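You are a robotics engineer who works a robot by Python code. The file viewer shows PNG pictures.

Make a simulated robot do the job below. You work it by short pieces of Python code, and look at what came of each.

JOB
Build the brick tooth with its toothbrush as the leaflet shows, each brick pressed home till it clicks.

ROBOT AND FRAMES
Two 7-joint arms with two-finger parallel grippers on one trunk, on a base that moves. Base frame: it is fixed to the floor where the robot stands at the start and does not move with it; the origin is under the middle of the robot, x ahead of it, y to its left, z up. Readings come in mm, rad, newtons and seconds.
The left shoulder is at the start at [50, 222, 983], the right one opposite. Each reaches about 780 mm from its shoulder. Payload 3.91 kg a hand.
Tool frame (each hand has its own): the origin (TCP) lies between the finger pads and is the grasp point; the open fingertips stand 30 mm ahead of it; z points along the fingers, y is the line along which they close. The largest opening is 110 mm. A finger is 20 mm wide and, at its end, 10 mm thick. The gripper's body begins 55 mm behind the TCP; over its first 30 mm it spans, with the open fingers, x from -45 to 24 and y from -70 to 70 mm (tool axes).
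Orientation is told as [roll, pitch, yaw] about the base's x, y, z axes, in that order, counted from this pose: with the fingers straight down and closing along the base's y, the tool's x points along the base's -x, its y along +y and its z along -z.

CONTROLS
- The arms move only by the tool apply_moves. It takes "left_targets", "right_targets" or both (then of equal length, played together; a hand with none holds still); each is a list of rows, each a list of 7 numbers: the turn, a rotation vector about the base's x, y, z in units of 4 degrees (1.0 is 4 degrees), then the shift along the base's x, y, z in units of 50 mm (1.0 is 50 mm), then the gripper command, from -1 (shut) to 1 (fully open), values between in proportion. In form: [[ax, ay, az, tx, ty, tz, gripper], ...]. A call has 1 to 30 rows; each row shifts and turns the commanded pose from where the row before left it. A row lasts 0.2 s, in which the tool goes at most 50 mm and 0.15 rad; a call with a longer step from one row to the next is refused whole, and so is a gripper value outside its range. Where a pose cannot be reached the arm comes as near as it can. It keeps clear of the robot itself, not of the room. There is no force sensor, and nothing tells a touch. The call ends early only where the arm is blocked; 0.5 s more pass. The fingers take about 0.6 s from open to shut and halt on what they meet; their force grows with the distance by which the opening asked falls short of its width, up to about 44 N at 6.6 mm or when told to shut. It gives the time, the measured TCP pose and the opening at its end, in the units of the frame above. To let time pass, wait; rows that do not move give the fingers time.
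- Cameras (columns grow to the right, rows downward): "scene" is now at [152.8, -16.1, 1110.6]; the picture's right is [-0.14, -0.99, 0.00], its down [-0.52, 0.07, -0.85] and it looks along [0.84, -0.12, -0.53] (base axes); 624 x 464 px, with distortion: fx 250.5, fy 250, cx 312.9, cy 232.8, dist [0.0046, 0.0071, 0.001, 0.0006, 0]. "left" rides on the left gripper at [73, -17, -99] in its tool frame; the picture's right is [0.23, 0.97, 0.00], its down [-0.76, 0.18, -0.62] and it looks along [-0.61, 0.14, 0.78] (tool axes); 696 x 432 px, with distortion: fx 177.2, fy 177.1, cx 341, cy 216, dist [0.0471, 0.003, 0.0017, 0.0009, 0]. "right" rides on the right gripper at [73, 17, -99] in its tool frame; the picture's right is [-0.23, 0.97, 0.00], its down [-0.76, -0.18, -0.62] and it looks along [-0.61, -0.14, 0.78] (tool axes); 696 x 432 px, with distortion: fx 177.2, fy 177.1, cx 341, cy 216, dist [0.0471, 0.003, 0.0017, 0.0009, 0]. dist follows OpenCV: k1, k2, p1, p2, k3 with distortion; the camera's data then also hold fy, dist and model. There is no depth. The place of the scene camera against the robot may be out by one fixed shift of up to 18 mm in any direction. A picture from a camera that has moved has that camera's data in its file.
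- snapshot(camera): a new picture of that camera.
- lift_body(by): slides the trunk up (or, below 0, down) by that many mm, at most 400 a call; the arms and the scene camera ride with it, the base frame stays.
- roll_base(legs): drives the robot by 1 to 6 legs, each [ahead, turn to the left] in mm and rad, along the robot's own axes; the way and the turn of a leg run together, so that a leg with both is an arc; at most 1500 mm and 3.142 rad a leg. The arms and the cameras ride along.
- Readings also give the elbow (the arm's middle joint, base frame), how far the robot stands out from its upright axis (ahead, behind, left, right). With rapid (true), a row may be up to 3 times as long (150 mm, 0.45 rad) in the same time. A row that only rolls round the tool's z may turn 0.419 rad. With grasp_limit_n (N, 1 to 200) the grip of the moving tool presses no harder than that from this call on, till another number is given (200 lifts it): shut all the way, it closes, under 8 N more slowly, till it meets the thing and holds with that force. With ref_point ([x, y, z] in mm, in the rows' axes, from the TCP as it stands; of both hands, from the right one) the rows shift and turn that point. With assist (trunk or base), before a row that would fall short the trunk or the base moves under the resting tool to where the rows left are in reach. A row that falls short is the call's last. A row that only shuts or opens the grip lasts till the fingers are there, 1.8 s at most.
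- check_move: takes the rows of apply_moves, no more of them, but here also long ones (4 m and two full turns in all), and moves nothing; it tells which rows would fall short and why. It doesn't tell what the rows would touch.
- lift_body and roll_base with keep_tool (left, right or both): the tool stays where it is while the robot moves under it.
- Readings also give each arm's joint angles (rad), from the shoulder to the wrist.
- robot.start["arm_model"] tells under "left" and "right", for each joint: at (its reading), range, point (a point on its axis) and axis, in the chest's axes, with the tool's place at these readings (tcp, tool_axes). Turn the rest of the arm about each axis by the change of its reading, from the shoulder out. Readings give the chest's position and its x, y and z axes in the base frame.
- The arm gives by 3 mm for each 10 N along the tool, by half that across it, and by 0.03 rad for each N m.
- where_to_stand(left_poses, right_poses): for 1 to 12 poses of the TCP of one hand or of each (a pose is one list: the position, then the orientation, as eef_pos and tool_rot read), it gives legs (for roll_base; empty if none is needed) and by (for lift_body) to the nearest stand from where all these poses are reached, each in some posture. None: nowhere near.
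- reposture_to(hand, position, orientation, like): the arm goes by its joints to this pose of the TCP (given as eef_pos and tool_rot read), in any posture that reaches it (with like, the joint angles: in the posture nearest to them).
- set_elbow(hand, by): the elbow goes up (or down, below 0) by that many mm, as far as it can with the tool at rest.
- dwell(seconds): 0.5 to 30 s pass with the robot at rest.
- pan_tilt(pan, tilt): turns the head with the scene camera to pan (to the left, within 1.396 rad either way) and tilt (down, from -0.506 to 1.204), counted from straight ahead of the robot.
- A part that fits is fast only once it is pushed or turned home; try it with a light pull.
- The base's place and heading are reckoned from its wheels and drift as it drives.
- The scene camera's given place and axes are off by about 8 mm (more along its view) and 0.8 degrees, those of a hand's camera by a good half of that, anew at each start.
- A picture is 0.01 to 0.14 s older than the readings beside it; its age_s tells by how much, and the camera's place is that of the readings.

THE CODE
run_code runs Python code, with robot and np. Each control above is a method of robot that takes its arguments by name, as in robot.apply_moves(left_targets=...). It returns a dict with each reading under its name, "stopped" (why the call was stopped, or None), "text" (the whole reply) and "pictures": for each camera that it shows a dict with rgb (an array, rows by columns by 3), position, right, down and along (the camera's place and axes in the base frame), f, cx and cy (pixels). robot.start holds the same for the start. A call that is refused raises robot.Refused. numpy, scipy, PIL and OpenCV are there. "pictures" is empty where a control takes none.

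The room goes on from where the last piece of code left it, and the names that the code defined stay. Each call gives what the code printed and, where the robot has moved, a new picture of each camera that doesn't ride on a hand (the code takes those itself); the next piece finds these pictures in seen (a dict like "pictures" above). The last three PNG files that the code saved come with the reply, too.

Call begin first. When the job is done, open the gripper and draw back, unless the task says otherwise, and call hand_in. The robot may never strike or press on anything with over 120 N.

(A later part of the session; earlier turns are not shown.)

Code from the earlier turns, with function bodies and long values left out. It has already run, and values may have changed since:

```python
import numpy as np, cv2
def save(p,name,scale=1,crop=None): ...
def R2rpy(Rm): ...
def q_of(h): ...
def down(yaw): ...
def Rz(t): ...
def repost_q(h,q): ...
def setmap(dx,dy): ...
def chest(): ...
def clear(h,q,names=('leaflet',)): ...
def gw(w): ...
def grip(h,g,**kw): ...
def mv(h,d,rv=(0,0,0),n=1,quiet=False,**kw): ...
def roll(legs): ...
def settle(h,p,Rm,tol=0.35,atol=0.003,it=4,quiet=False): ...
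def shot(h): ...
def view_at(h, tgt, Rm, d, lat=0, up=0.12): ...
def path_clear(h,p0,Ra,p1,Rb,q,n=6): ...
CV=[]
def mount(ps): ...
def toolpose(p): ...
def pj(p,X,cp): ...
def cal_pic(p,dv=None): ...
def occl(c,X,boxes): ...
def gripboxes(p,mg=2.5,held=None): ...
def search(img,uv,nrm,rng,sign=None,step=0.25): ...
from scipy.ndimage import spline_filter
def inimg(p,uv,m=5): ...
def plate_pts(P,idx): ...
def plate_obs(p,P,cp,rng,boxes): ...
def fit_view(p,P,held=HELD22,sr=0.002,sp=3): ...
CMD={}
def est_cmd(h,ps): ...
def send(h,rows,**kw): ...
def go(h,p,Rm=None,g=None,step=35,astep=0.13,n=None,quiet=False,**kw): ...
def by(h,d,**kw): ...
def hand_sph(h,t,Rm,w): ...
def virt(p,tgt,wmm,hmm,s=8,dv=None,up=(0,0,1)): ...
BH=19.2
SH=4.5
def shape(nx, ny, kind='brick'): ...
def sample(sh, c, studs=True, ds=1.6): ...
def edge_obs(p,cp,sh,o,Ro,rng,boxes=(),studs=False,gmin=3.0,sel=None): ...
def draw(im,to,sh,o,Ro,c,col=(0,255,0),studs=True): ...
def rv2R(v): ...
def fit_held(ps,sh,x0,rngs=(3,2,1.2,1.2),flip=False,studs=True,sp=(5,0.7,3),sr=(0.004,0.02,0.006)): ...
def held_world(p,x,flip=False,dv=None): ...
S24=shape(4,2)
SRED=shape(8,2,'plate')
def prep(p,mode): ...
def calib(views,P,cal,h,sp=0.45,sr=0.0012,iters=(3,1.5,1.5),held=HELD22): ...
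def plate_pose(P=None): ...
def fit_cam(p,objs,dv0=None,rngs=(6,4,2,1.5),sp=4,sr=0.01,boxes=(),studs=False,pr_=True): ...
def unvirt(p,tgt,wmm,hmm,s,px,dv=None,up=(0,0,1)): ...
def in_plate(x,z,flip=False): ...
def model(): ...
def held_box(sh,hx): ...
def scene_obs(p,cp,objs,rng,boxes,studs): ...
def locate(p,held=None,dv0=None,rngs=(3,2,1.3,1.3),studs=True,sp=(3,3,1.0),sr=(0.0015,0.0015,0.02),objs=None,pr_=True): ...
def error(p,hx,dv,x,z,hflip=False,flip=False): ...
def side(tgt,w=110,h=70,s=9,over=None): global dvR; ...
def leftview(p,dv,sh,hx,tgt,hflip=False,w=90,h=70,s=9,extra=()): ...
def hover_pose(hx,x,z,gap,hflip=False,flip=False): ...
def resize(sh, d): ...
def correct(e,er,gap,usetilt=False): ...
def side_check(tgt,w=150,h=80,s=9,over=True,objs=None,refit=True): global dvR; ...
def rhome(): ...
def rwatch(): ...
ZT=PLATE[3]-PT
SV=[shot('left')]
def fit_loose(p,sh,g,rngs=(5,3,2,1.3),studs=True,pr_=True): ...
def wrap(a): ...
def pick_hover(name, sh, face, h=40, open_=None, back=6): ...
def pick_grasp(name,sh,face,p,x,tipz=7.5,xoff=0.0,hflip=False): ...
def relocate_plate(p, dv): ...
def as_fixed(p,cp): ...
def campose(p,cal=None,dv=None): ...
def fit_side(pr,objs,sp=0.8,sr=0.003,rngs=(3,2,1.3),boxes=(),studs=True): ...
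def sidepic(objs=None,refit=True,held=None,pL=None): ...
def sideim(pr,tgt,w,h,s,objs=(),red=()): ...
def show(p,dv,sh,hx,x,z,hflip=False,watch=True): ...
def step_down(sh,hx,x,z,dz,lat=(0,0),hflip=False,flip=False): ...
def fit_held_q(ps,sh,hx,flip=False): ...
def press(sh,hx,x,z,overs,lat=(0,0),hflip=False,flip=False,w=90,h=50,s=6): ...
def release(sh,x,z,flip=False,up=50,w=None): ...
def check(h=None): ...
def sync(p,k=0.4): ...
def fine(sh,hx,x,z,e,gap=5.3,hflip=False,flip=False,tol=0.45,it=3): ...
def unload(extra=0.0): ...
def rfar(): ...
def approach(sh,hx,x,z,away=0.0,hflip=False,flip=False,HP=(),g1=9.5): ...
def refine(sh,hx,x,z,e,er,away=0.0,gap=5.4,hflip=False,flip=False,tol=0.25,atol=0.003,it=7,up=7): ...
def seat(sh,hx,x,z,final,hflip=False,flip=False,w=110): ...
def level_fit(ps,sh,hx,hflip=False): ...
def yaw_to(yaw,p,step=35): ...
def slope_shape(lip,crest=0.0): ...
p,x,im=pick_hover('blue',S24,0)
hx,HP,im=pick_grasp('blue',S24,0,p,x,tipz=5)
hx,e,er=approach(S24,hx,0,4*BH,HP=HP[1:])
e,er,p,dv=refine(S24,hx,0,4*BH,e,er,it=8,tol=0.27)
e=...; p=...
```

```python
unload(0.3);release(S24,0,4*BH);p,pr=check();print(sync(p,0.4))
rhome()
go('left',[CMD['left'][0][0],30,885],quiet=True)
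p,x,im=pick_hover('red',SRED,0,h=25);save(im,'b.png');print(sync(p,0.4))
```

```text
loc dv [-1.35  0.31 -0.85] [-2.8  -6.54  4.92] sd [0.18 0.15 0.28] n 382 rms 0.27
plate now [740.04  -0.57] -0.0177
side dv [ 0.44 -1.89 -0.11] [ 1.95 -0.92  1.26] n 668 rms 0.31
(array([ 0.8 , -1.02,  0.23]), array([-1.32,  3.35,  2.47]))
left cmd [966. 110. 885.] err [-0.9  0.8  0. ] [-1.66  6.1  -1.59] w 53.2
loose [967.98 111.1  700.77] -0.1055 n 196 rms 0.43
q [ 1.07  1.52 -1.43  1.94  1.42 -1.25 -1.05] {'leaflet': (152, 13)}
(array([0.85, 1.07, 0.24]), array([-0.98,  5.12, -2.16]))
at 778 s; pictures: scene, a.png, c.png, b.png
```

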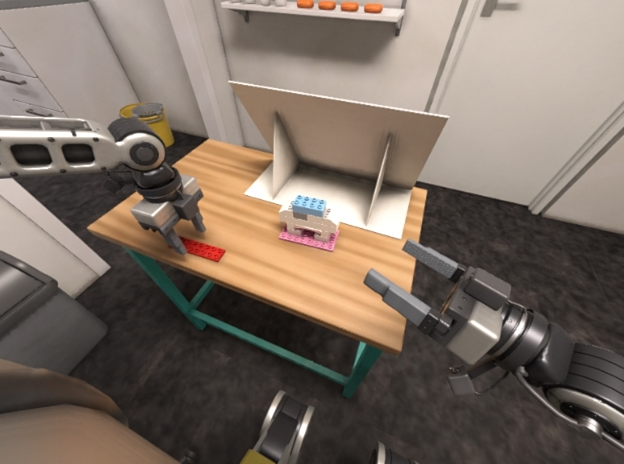

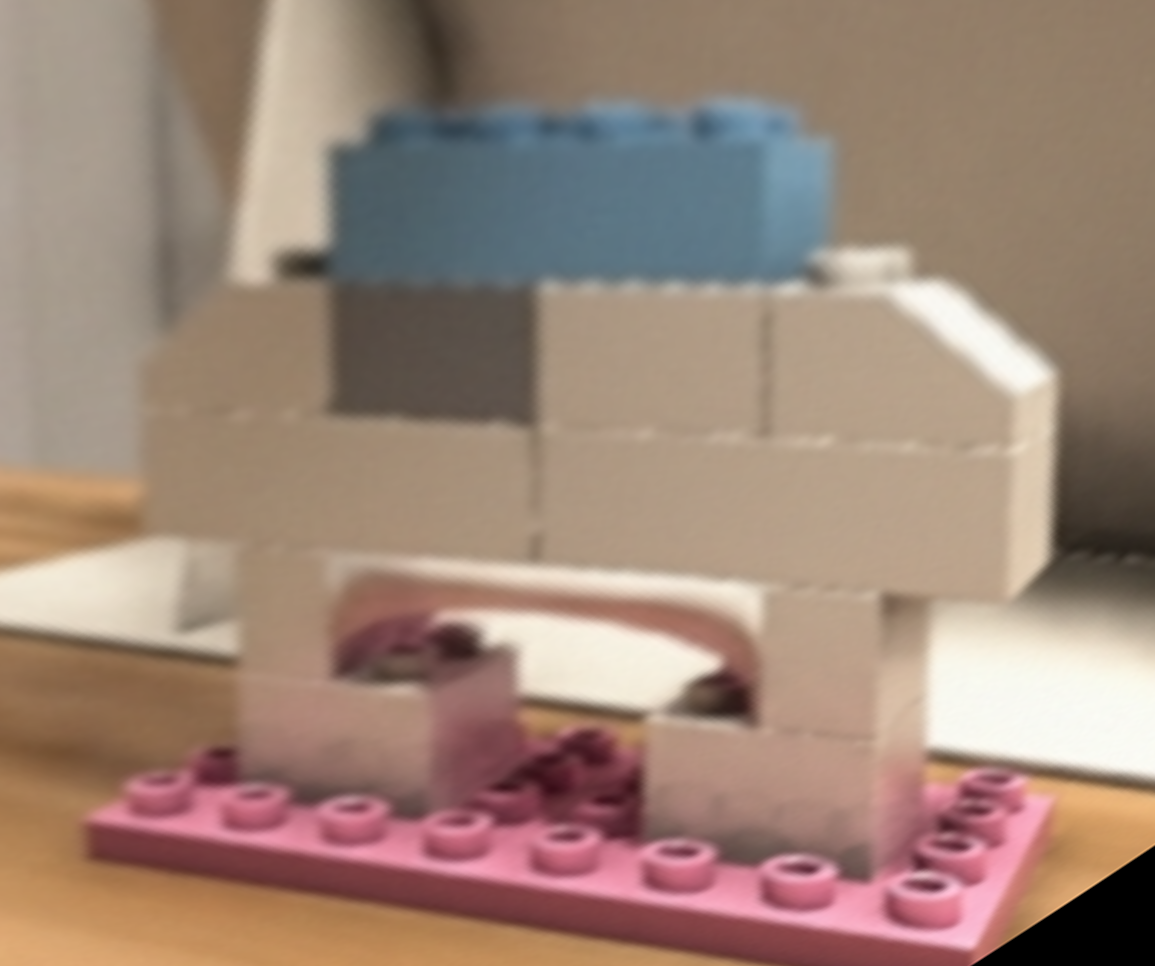

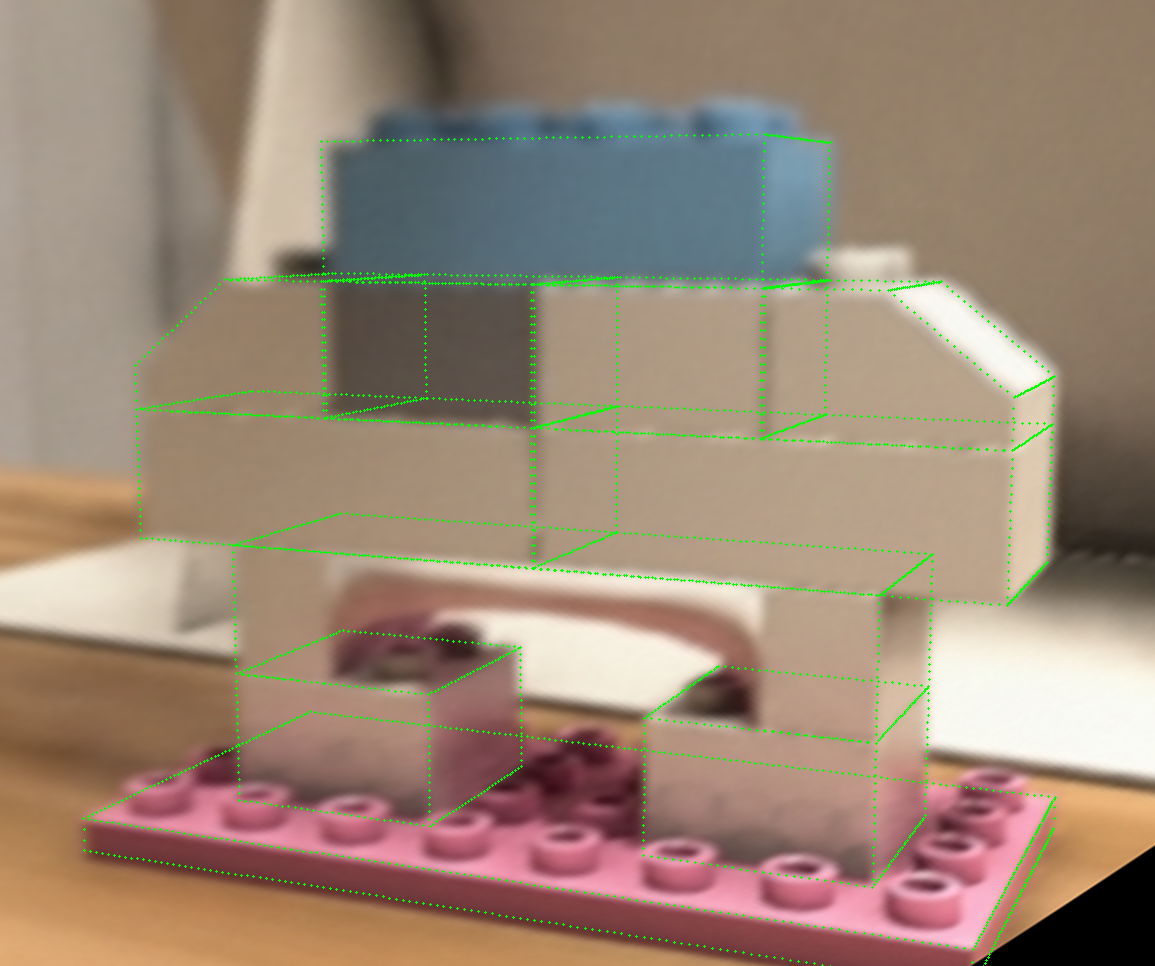

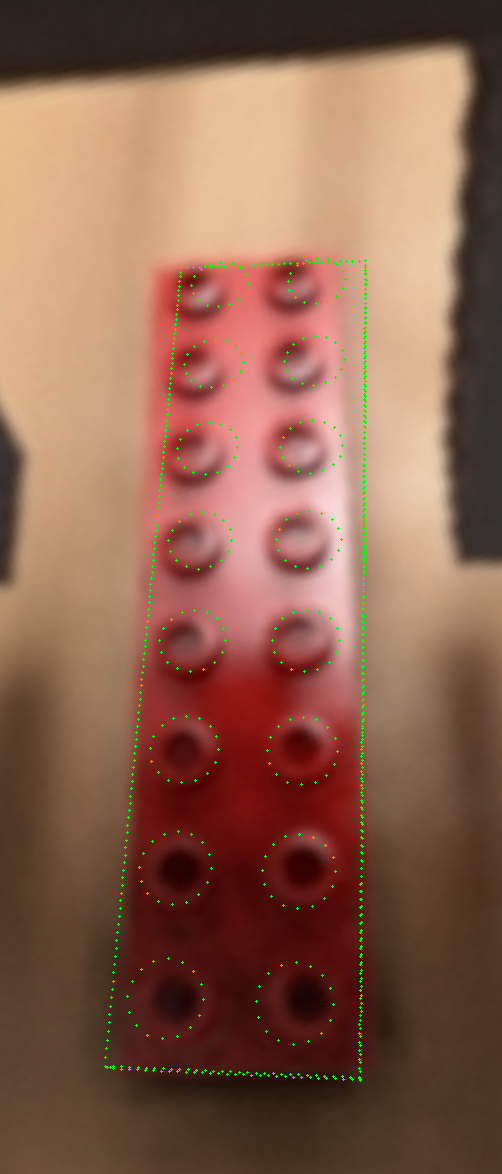

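```python
def chroma(p):
    q={k:v for k,v in p.items() if not k.startswith('_')}
    lab=cv2.cvtColor(p['rgb'].astype(np.float32)/255,cv2.COLOR_RGB2Lab).astype(float)*[1.5,3,3]
    q['_lrgb']=np.stack([spline_filter(lab[...,c],3) for c in range(3)],-1);return q
x1=fit_loose(chroma(SV[1]),SRED,[967,110,-0.055],rngs=(3,2,1.3));fit_loose(SV[1],SRED,[967,110,-0.055],rngs=(3,2,1.3))
pc=chroma(p);x=fit_loose(pc,SRED,[x1[0],x1[1],x1[3]],rngs=(2.5,2,1.3))
im,to=virt(p,x[:3]+[0,0,5],60,160,7,up=-toolpose(p)[1][:,0]);draw(im,to,SRED,x[:3],Rz(x[3]),campose(p)[0]);save(im,'b.png')
ims=[]
for q in (SV[0],CV[11],CV[9]):
    im,to=virt(q,x[:3]+[-40,0,3],80,50,7);draw(im,to,SRED,x[:3],Rz(x[3]),campose(q)[0]);ims.append(im)
save(np.hstack(ims),'a.png')
```

```text
loose [966.64 108.64 700.49] -0.0528 n 275 rms 0.34
loose [967.1  108.57 700.6 ] -0.0462 n 292 rms 0.26
loose [967.13 109.75 700.47] -0.0552 n 223 rms 0.37
at 778 s; pictures: b.png, a.png
```

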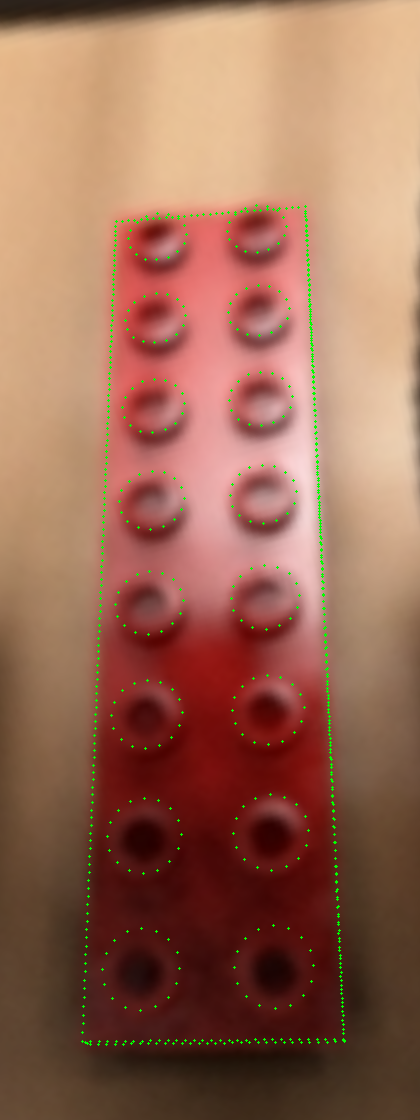

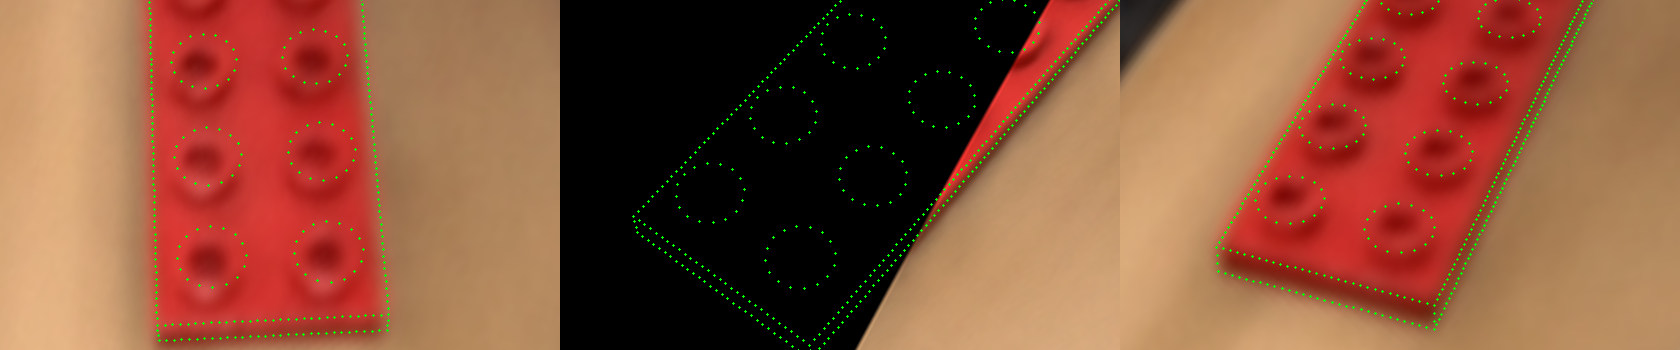

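```python
t,Rt=toolpose(p);Rm=down(x[3]+np.pi)
tgt=np.array([x[0],x[1],0])+Rm[:,0]*16+(CMD['left'][0]-t)*[1,1,0]+Rm[:,1]*-0.2;tgt[2]=ZT+30+14
go('left',tgt,Rm,step=8,quiet=True)
def redloc():
    global x
    p=shot('left');x=fit_loose(chroma(p),SRED,[x[0],x[1],x[3]],rngs=(2.5,2,1.3),pr_=False);t,Rt=toolpose(p);loc=Rt.T@(x[:3]-t)
    print('cmd tip z %.1f'%(CMD['left'][0][2]-30-ZT),'read %.1f'%(t[2]-30-ZT),'red in tool',loc,'table z %.1f'%x[2],'yaw',round(wrap(x[3]+np.pi-R2rpy(Rt)[2]),4),'tilt',R2rpy(Rt)[:2]*1000);return p,loc
p,loc=redloc()
for dz in (-8,-3,-2,-1.5,-1.5):
    by('left',[0,0,dz],step=3,quiet=True);p,loc=redloc()
save(p,'b.png',4,(250,60,440,260))
```

```text
cmd tip z 14.0 read 13.7 red in tool [-14.32  -0.83  44.09] table z 700.0 yaw 0.001 tilt [-1.18  2.84]
cmd tip z 6.0 read 5.6 red in tool [-14.29  -0.73  35.82] table z 700.2 yaw 0.0006 tilt [-1.77  4.04]
cmd tip z 3.0 read 2.6 red in tool [-13.89   0.29  32.96] table z 700.1 yaw 0.0006 tilt [-3.19  3.12]
cmd tip z 1.0 read 0.7 red in tool [-14.12  -0.71  30.73] table z 700.4 yaw 0.0005 tilt [-2.3   3.68]
cmd tip z -0.5 read -0.7 red in tool [-14.1   -0.75  29.62] table z 700.1 yaw 0.0013 tilt [-0.96  1.97]
cmd tip z -2.0 read -0.7 red in tool [-14.11  -0.86  29.71] table z 700.0 yaw 0.0005 tilt [-0.53  1.34]
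at 785 s; pictures: scene, b.png
```

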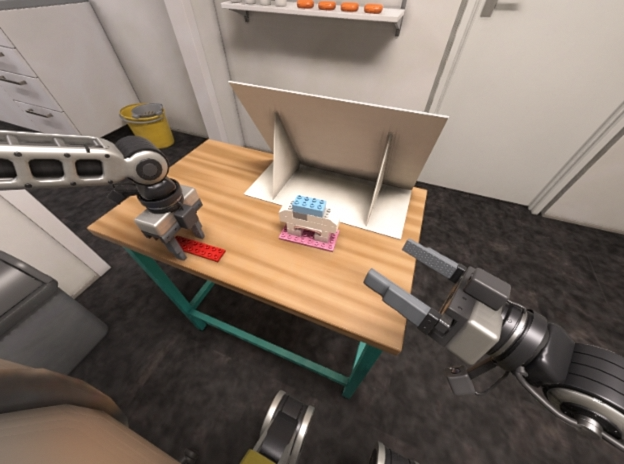

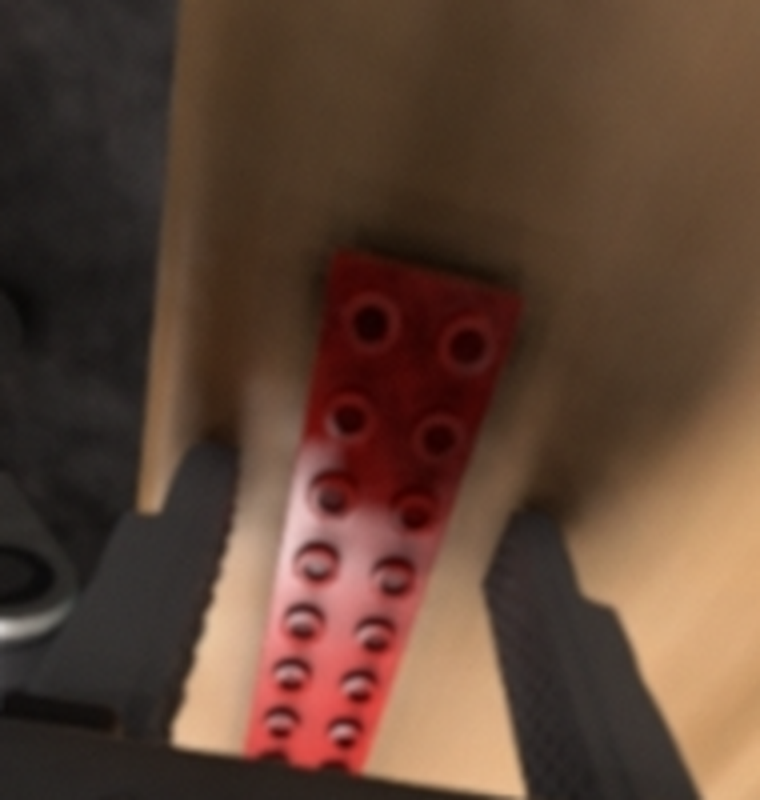

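```python
Rm=CMD['left'][1];c=CMD['left'][0]+Rm[:,0]*1.7+Rm[:,1]*-0.9
go('left',[CMD['left'][0][0],CMD['left'][0][1],ZT+30+3],step=3,quiet=True)
go('left',[c[0],c[1],ZT+30+6],step=3,quiet=True)
go('left',[c[0],c[1],ZT+30+0.5],step=2,quiet=True);p,loc=redloc()
assert 29.8<loc[2]<31.2
go('left',CMD['left'][0],g=-1,n=1,grasp_limit_n=200)
pa=chroma(shot('left'))
by('left',[0,0,10],step=3,quiet=True);by('left',[0,0,40],step=12,quiet=True)
pb=chroma(shot('left'));x0=np.array([loc[0],0.2,loc[2],0,0,0])
fit_held([pa],SRED,x0,sp=(2,0.3,0.6),sr=(0.002,0.01,0.004),rngs=(2,1.3,1.2))
hx=fit_held([pb],SRED,x0,sp=(2,0.3,0.6),sr=(0.002,0.01,0.004),rngs=(2,1.3,1.2));HP=[pa,pb];print(pb['w'])
o,Ro=held_world(pb,hx);im,to=virt(pb,o+[0,0,5],64,160,7,up=-toolpose(pb)[1][:,0]);im0=im.copy();draw(im,to,SRED,o,Ro,campose(pb)[0]);save(np.hstack([im0,im]),'a.png')
```

```text
cmd tip z 0.5 read 0.4 red in tool [-15.17   0.44  30.33] table z 700.5 yaw 0.0007 tilt [-2.02  3.62]
left cmd [984.35 109.23 731.  ] err [-1.35 -0.23  0.9 ] [ 1.83 -3.11 -1.36] w 30.3
held [-16.58   0.64  31.58] [ -1.21 -39.92  10.86] sd [0.15 0.08 0.27] [2.48 7.79 2.18] n 173 rms 0.42726997044236137
held [-16.19   0.28  31.02] [ -0.81 -49.8    5.76] sd [0.15 0.08 0.26] [2.21 7.97 2.24] n 172 rms 0.39473263678034426
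30.3
at 792 s; pictures: scene, a.png
```

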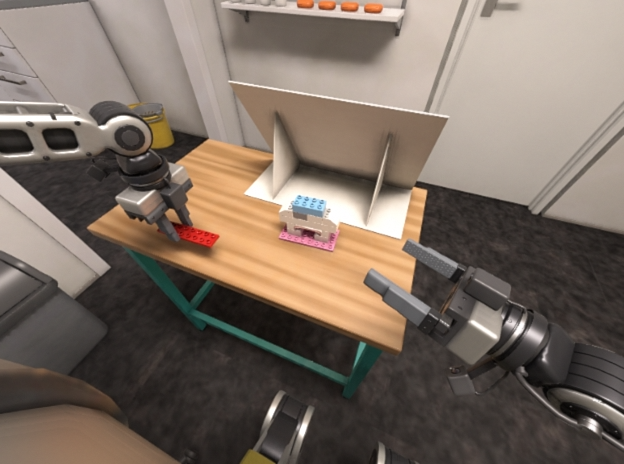

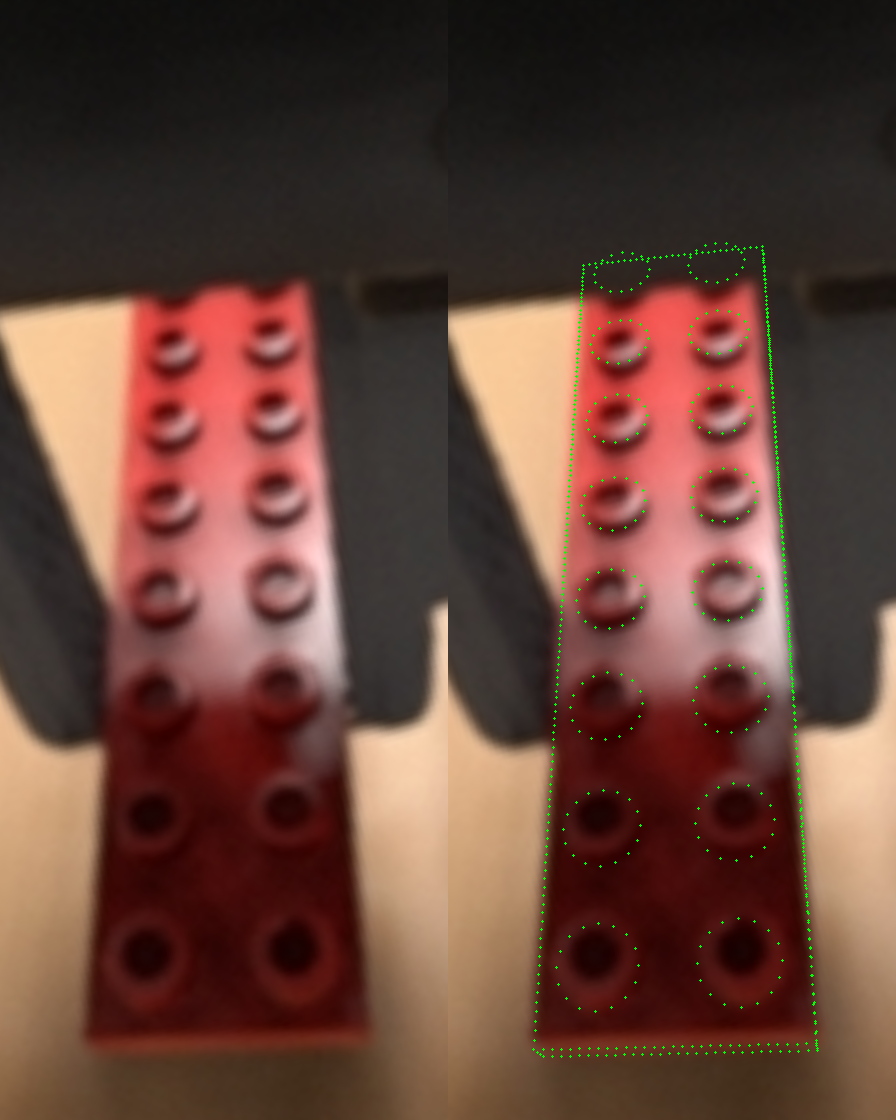

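```python
hx=x0.copy()
o,Ro=held_world(pb,hx);im,to=virt(pb,o+[0,0,5],64,160,7,up=-toolpose(pb)[1][:,0]);draw(im,to,SRED,o,Ro,campose(pb)[0]);save(im,'c.png')
t1,R1=hover_pose(hx,-16,5*BH,SH+12);print(t1)
go('left',[CMD['left'][0][0],CMD['left'][0][1],875],step=25,quiet=True)
go('left',[t1[0],t1[1],875],R1,step=25);print(clear('left',q_of('left')))
rwatch()
go('left',t1,R1,step=8)
p=shot('left');dv=locate(p,held_box(SRED,hx),rngs=(4,3,2,1.3),sr=(0.002,0.002,0.02));e,er=error(p,hx,dv,-16,5*BH);print(e,er*1000)
pr=sidepic(held=held_box(SRED,hx),pL=p);hw=held_world(p,hx,False,dv)
tg=in_plate(-14,5*BH+2)[0]
save(np.vstack([sideim(pr,tg,170,60,8),sideim(pr,tg,170,60,8,model()[-5:],[(SRED,)+hw])]),'a.png')
im,to=virt(p,in_plate(0,5*BH+5)[0],90,170,6,dv=dv,up=(-1,0,0));c=campose(p,dv=dv)[0];im2=im.copy();draw(im2,to,SRED,*hw,c)
for i in(0,8,10): draw(im2,to,*model()[i],c,col=(255,255,0),studs=i==8)
save(np.hstack([im,im2]),'b.png')
```

```text
[739.21  -0.36 848.13]
left cmd [739.21  -0.36 875.  ] err [-0.01 -0.04 -1.6 ] [-4.07 -3.92 -1.95] w 30.3
{'leaflet': (29, 16)}
left cmd [739.21  -0.36 848.13] err [-1.21  1.06  0.27] [-4.08 -3.92 -3.95] w 30.3
loc dv [ 1.33 -0.68 -0.65] [-8.35 -1.98 -0.06] sd [0.2  0.52 0.73] n 169 rms 0.33
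[ -0.57   0.56 -16.97] [11.5   5.03  2.99]
side dv [-0.73 -0.97 -1.18] [ 1.65 -0.46  0.79] n 676 rms 0.3
at 800 s; pictures: scene, c.png, a.png, b.png
```

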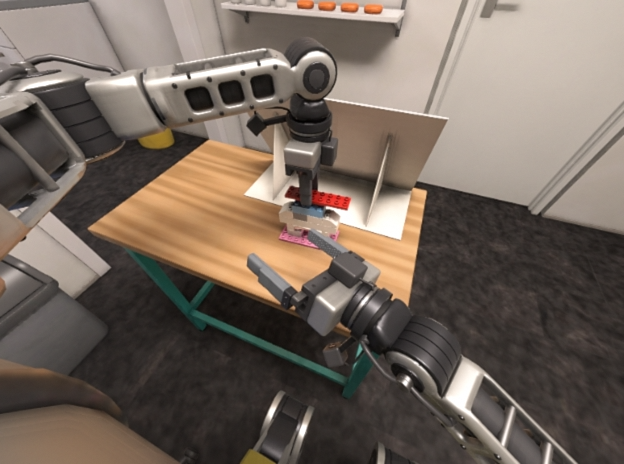

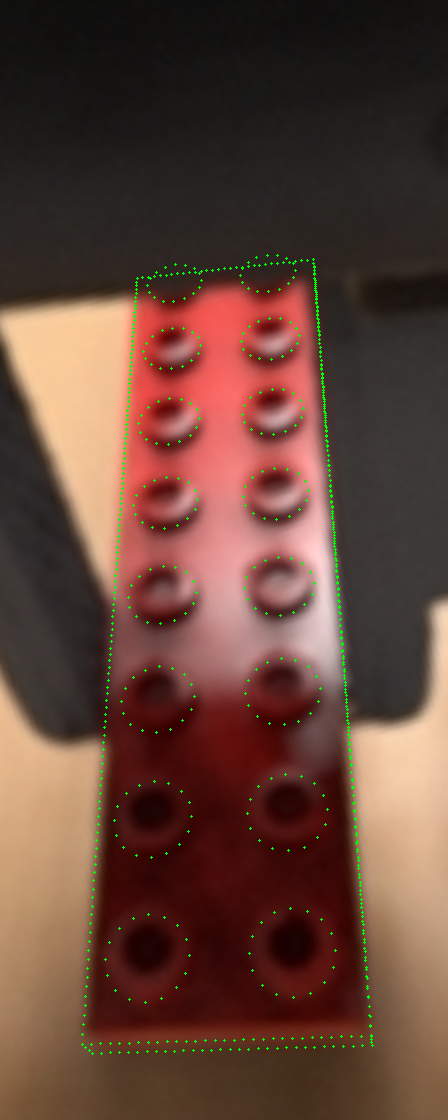

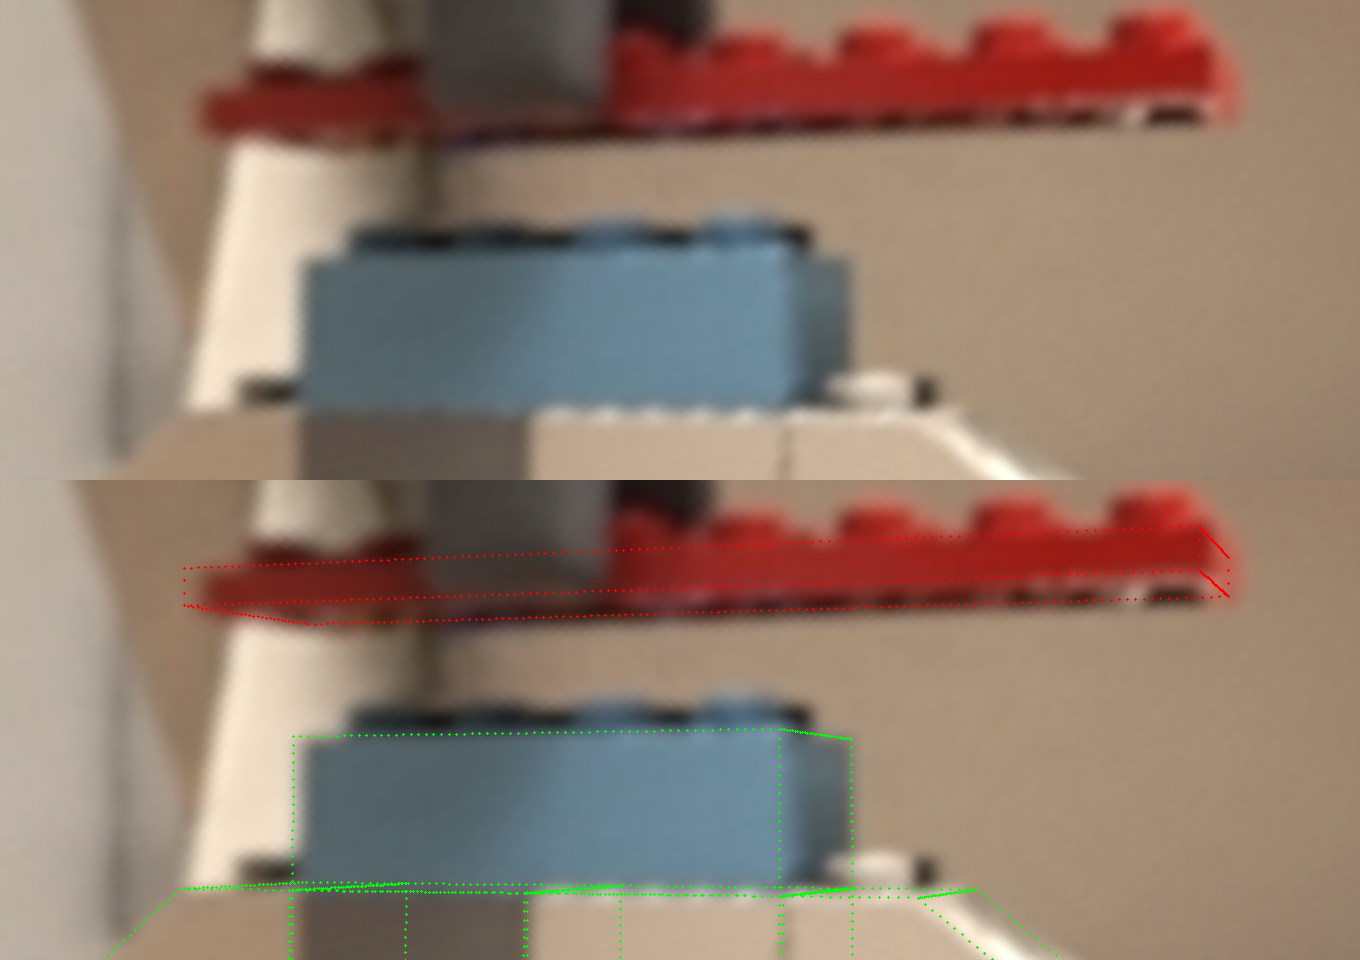

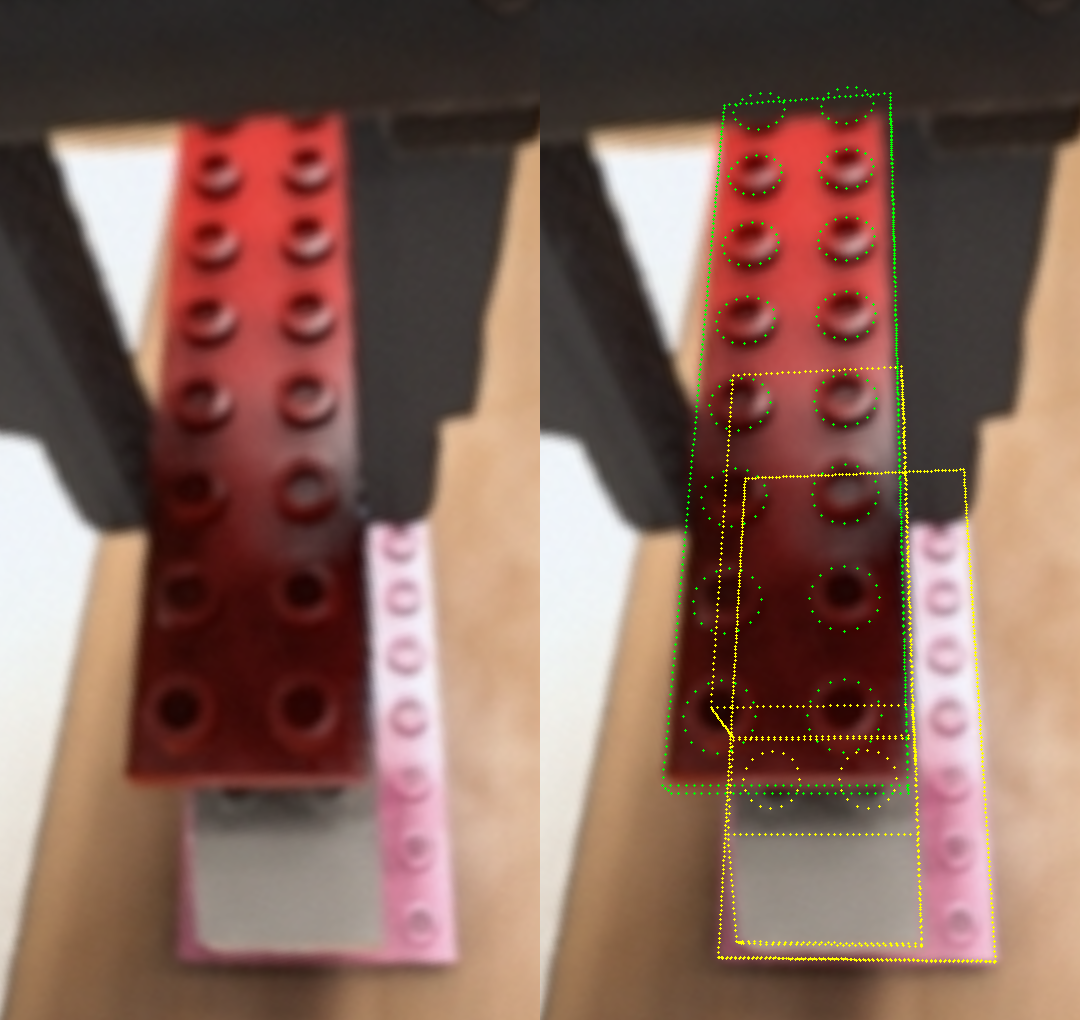

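```python
import inspect
ps=[shot('left') for i in range(3)]
h1=hx.copy();h1[0]=-16.0
h2=level_fit([chroma(p) for p in ps],SRED,h1)
p=ps[-1]
dv=locate(p,held_box(SRED,h2),sr=(0.002,0.002,0.02))
e,er=error(p,h2,dv,-16,5*BH);print(e,er*1000)
o,Ro=held_world(p,h2,False,None)
im,to=virt(p,o+[20,0,0],150,90,7,up=(-1,0,0)) if False else virt(p,o+[10,0,0],120,110,7)
a=im.copy();draw(im,to,SRED,o,Ro,campose(p)[0])
save(np.hstack([a,im]),'a.png')
pr=sidepic(held=held_box(SRED,h2),pL=p)
o,Ro=held_world(p,h2,False,dv)
tg=in_plate(-16,5*BH)[0]
save(np.vstack([sideim(pr,tg,170,60,7),sideim(pr,tg,170,60,7,objs=model()[-4:]+[(SRED,o,Ro)])]),'b.png')
```

```text
held [-15.96   0.22  31.06] [-0.46 -0.1  -4.81] sd [0.07 0.06 0.2 ] [1.15 0.51 1.27] n 491 rms 0.3380885770980993
loc dv [ 1.25 -0.66 -0.59] [-8.53 -2.39  0.07] sd [0.2  0.52 0.72] n 170 rms 0.32
[  0.34   0.56 -16.29] [12.11  5.23 -1.9 ]
side dv [-0.73 -0.99 -1.18] [ 1.09 -0.29  0.78] n 677 rms 0.3
at 802 s; pictures: scene, a.png, b.png
```

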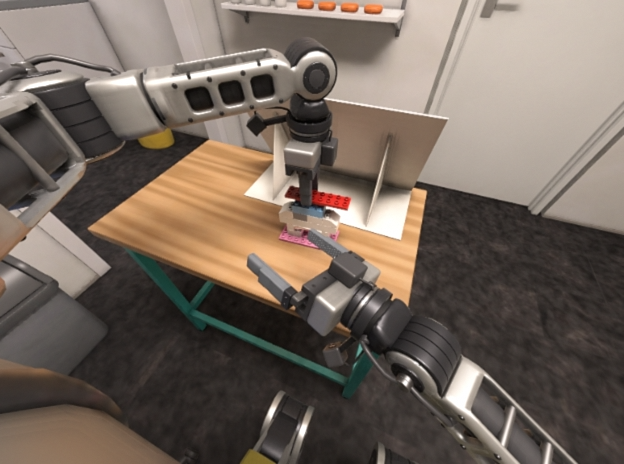

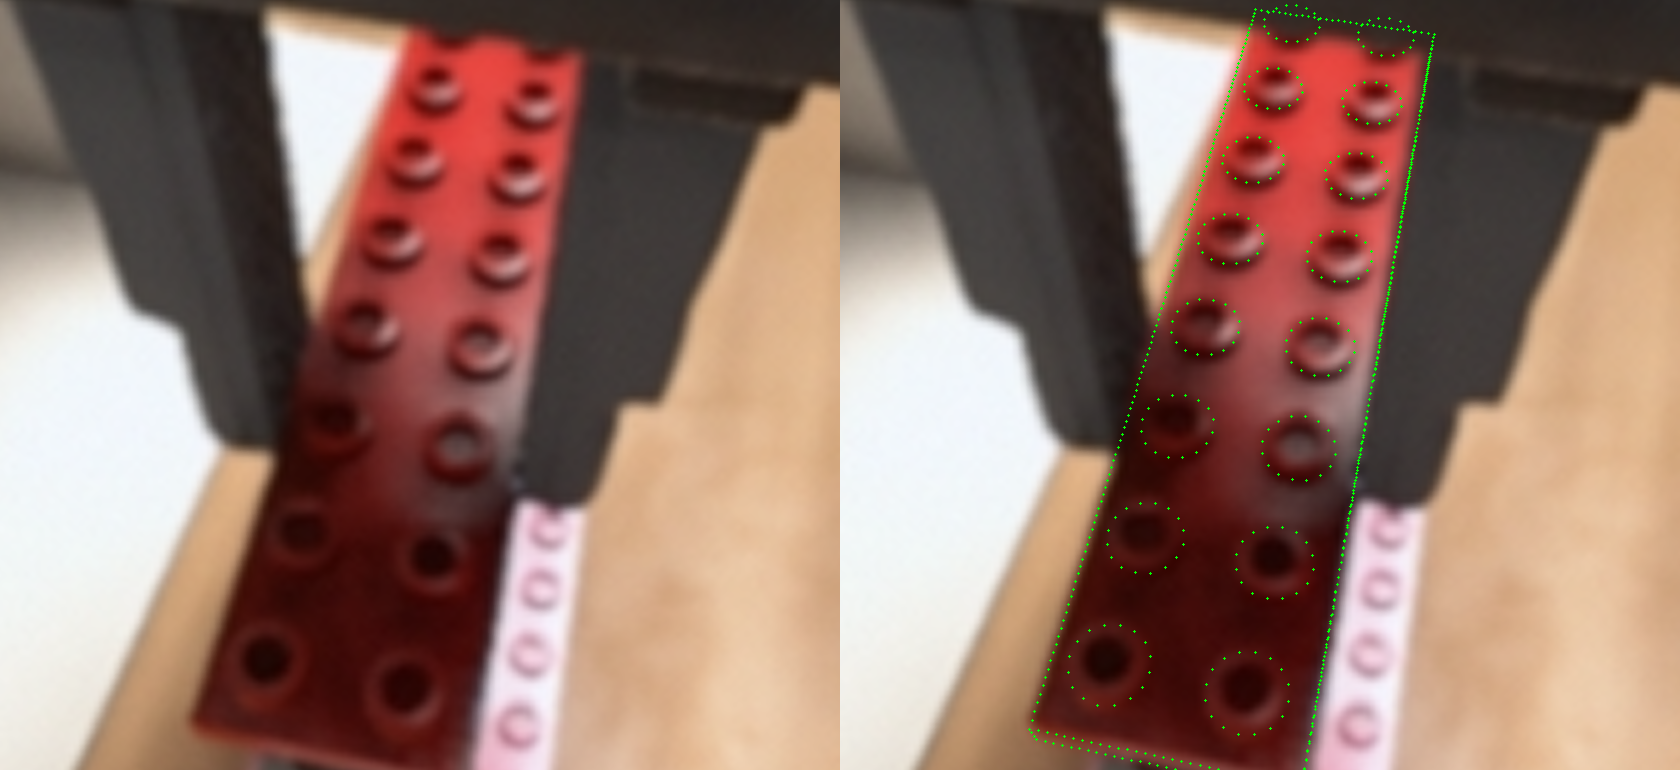

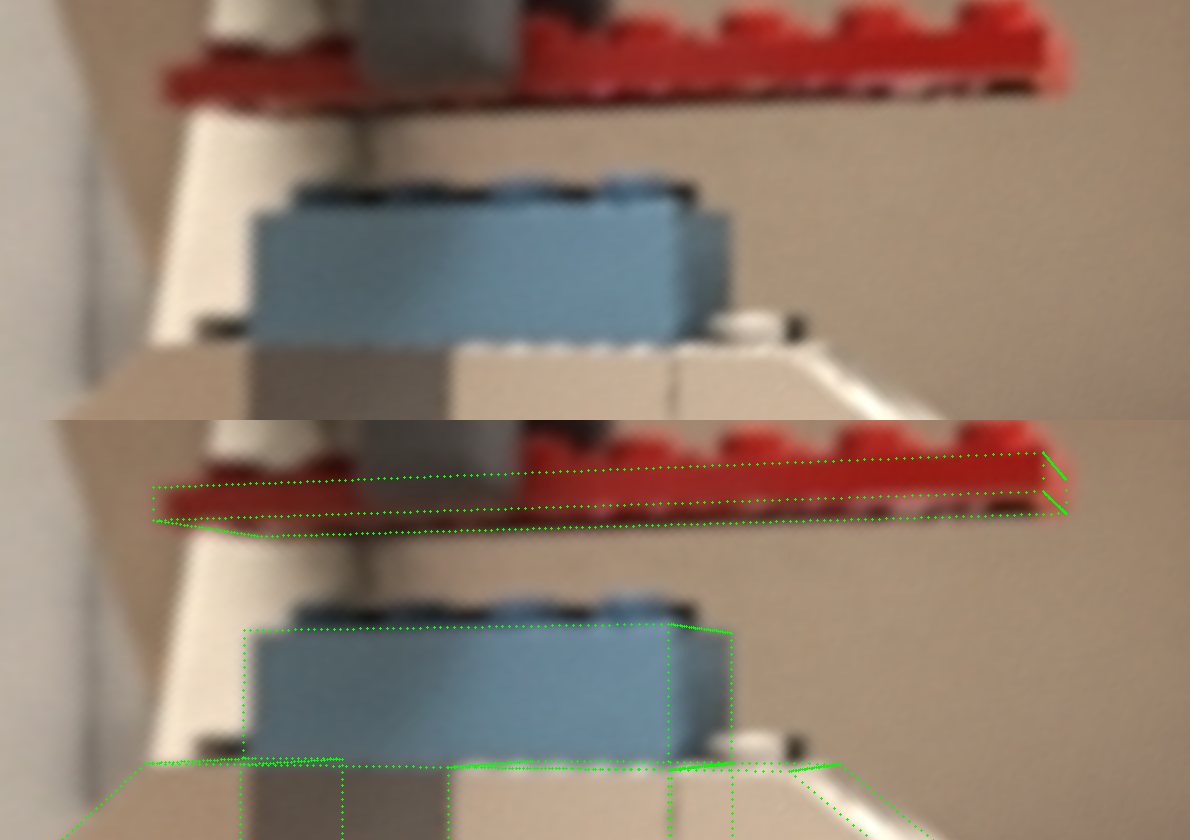

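```python
hx=h2.copy()
def showloc(p,dv,held,w=130,h=130,s=6,tg=None):
    tg=in_plate(20,50)[0] if tg is None else tg
    im,to=virt(p,tg,w,h,s,dv=dv);a=im.copy()
    bx=[(o+dv[:3],Rb,lo,hi) for o,Rb,lo,hi in gripboxes(p,2,held)]
    X,uv,n,wt=scene_obs(p,campose(p,dv=dv),model(),1.3,bx,True)
    for ob in model(): draw(im,to,*ob,campose(p,dv=dv)[0],col=(0,160,255),studs=False)
    for u in to(X): cv2.circle(im,(int(round(u[0])),int(round(u[1]))),2,(0,255,0),-1)
    return np.hstack([a,im])
save(showloc(p,dv,held_box(SRED,hx),w=130,h=170,s=5),'a.png')
save(cv2.resize(p['rgb'],None,fx=2,fy=2,interpolation=cv2.INTER_CUBIC),'b.png')
print(toolpose(p),CMD['left'],campose(p),campose(pr))
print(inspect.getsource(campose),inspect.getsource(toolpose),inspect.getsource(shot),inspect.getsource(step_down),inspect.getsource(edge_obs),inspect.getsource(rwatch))
```

```text
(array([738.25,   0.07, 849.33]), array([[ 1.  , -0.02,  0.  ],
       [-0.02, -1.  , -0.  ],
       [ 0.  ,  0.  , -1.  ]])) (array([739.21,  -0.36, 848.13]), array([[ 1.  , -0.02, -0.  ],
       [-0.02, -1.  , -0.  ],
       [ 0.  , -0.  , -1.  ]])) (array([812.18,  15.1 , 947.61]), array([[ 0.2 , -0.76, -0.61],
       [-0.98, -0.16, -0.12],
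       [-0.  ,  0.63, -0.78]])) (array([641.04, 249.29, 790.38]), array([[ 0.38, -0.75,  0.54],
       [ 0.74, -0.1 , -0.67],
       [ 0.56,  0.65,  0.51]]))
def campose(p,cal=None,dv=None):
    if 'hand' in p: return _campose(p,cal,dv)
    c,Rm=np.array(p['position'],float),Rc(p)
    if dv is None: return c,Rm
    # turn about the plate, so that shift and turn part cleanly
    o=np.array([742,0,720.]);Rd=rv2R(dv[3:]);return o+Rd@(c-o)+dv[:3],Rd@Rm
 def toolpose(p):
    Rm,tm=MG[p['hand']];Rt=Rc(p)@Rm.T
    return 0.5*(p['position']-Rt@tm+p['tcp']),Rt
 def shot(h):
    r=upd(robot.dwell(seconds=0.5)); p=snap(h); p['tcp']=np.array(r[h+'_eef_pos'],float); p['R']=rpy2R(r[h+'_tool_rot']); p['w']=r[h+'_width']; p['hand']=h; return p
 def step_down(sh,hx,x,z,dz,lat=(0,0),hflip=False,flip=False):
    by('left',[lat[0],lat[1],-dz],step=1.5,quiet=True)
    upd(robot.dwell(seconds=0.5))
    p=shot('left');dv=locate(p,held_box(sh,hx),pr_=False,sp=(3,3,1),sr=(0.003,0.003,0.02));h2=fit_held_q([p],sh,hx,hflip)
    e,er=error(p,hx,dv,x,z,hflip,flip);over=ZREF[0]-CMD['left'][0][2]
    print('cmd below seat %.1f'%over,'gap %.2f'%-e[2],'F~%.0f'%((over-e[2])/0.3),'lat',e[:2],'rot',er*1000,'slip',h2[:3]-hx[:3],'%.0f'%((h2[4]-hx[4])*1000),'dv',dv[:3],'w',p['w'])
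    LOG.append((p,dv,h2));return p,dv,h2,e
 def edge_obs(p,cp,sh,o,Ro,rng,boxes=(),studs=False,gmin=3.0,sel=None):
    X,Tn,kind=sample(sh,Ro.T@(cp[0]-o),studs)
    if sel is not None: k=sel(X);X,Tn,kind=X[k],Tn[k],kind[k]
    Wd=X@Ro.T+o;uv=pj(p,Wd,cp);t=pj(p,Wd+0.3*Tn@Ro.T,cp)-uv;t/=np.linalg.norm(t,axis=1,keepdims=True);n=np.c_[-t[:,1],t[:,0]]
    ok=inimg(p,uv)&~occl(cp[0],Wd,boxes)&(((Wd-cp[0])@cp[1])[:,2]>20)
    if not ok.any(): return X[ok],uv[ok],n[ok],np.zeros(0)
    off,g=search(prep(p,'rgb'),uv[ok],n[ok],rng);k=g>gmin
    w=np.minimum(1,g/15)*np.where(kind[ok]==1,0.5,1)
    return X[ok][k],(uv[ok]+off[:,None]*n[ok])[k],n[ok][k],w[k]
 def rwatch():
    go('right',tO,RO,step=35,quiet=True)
at 802 s; pictures: a.png, b.png
```

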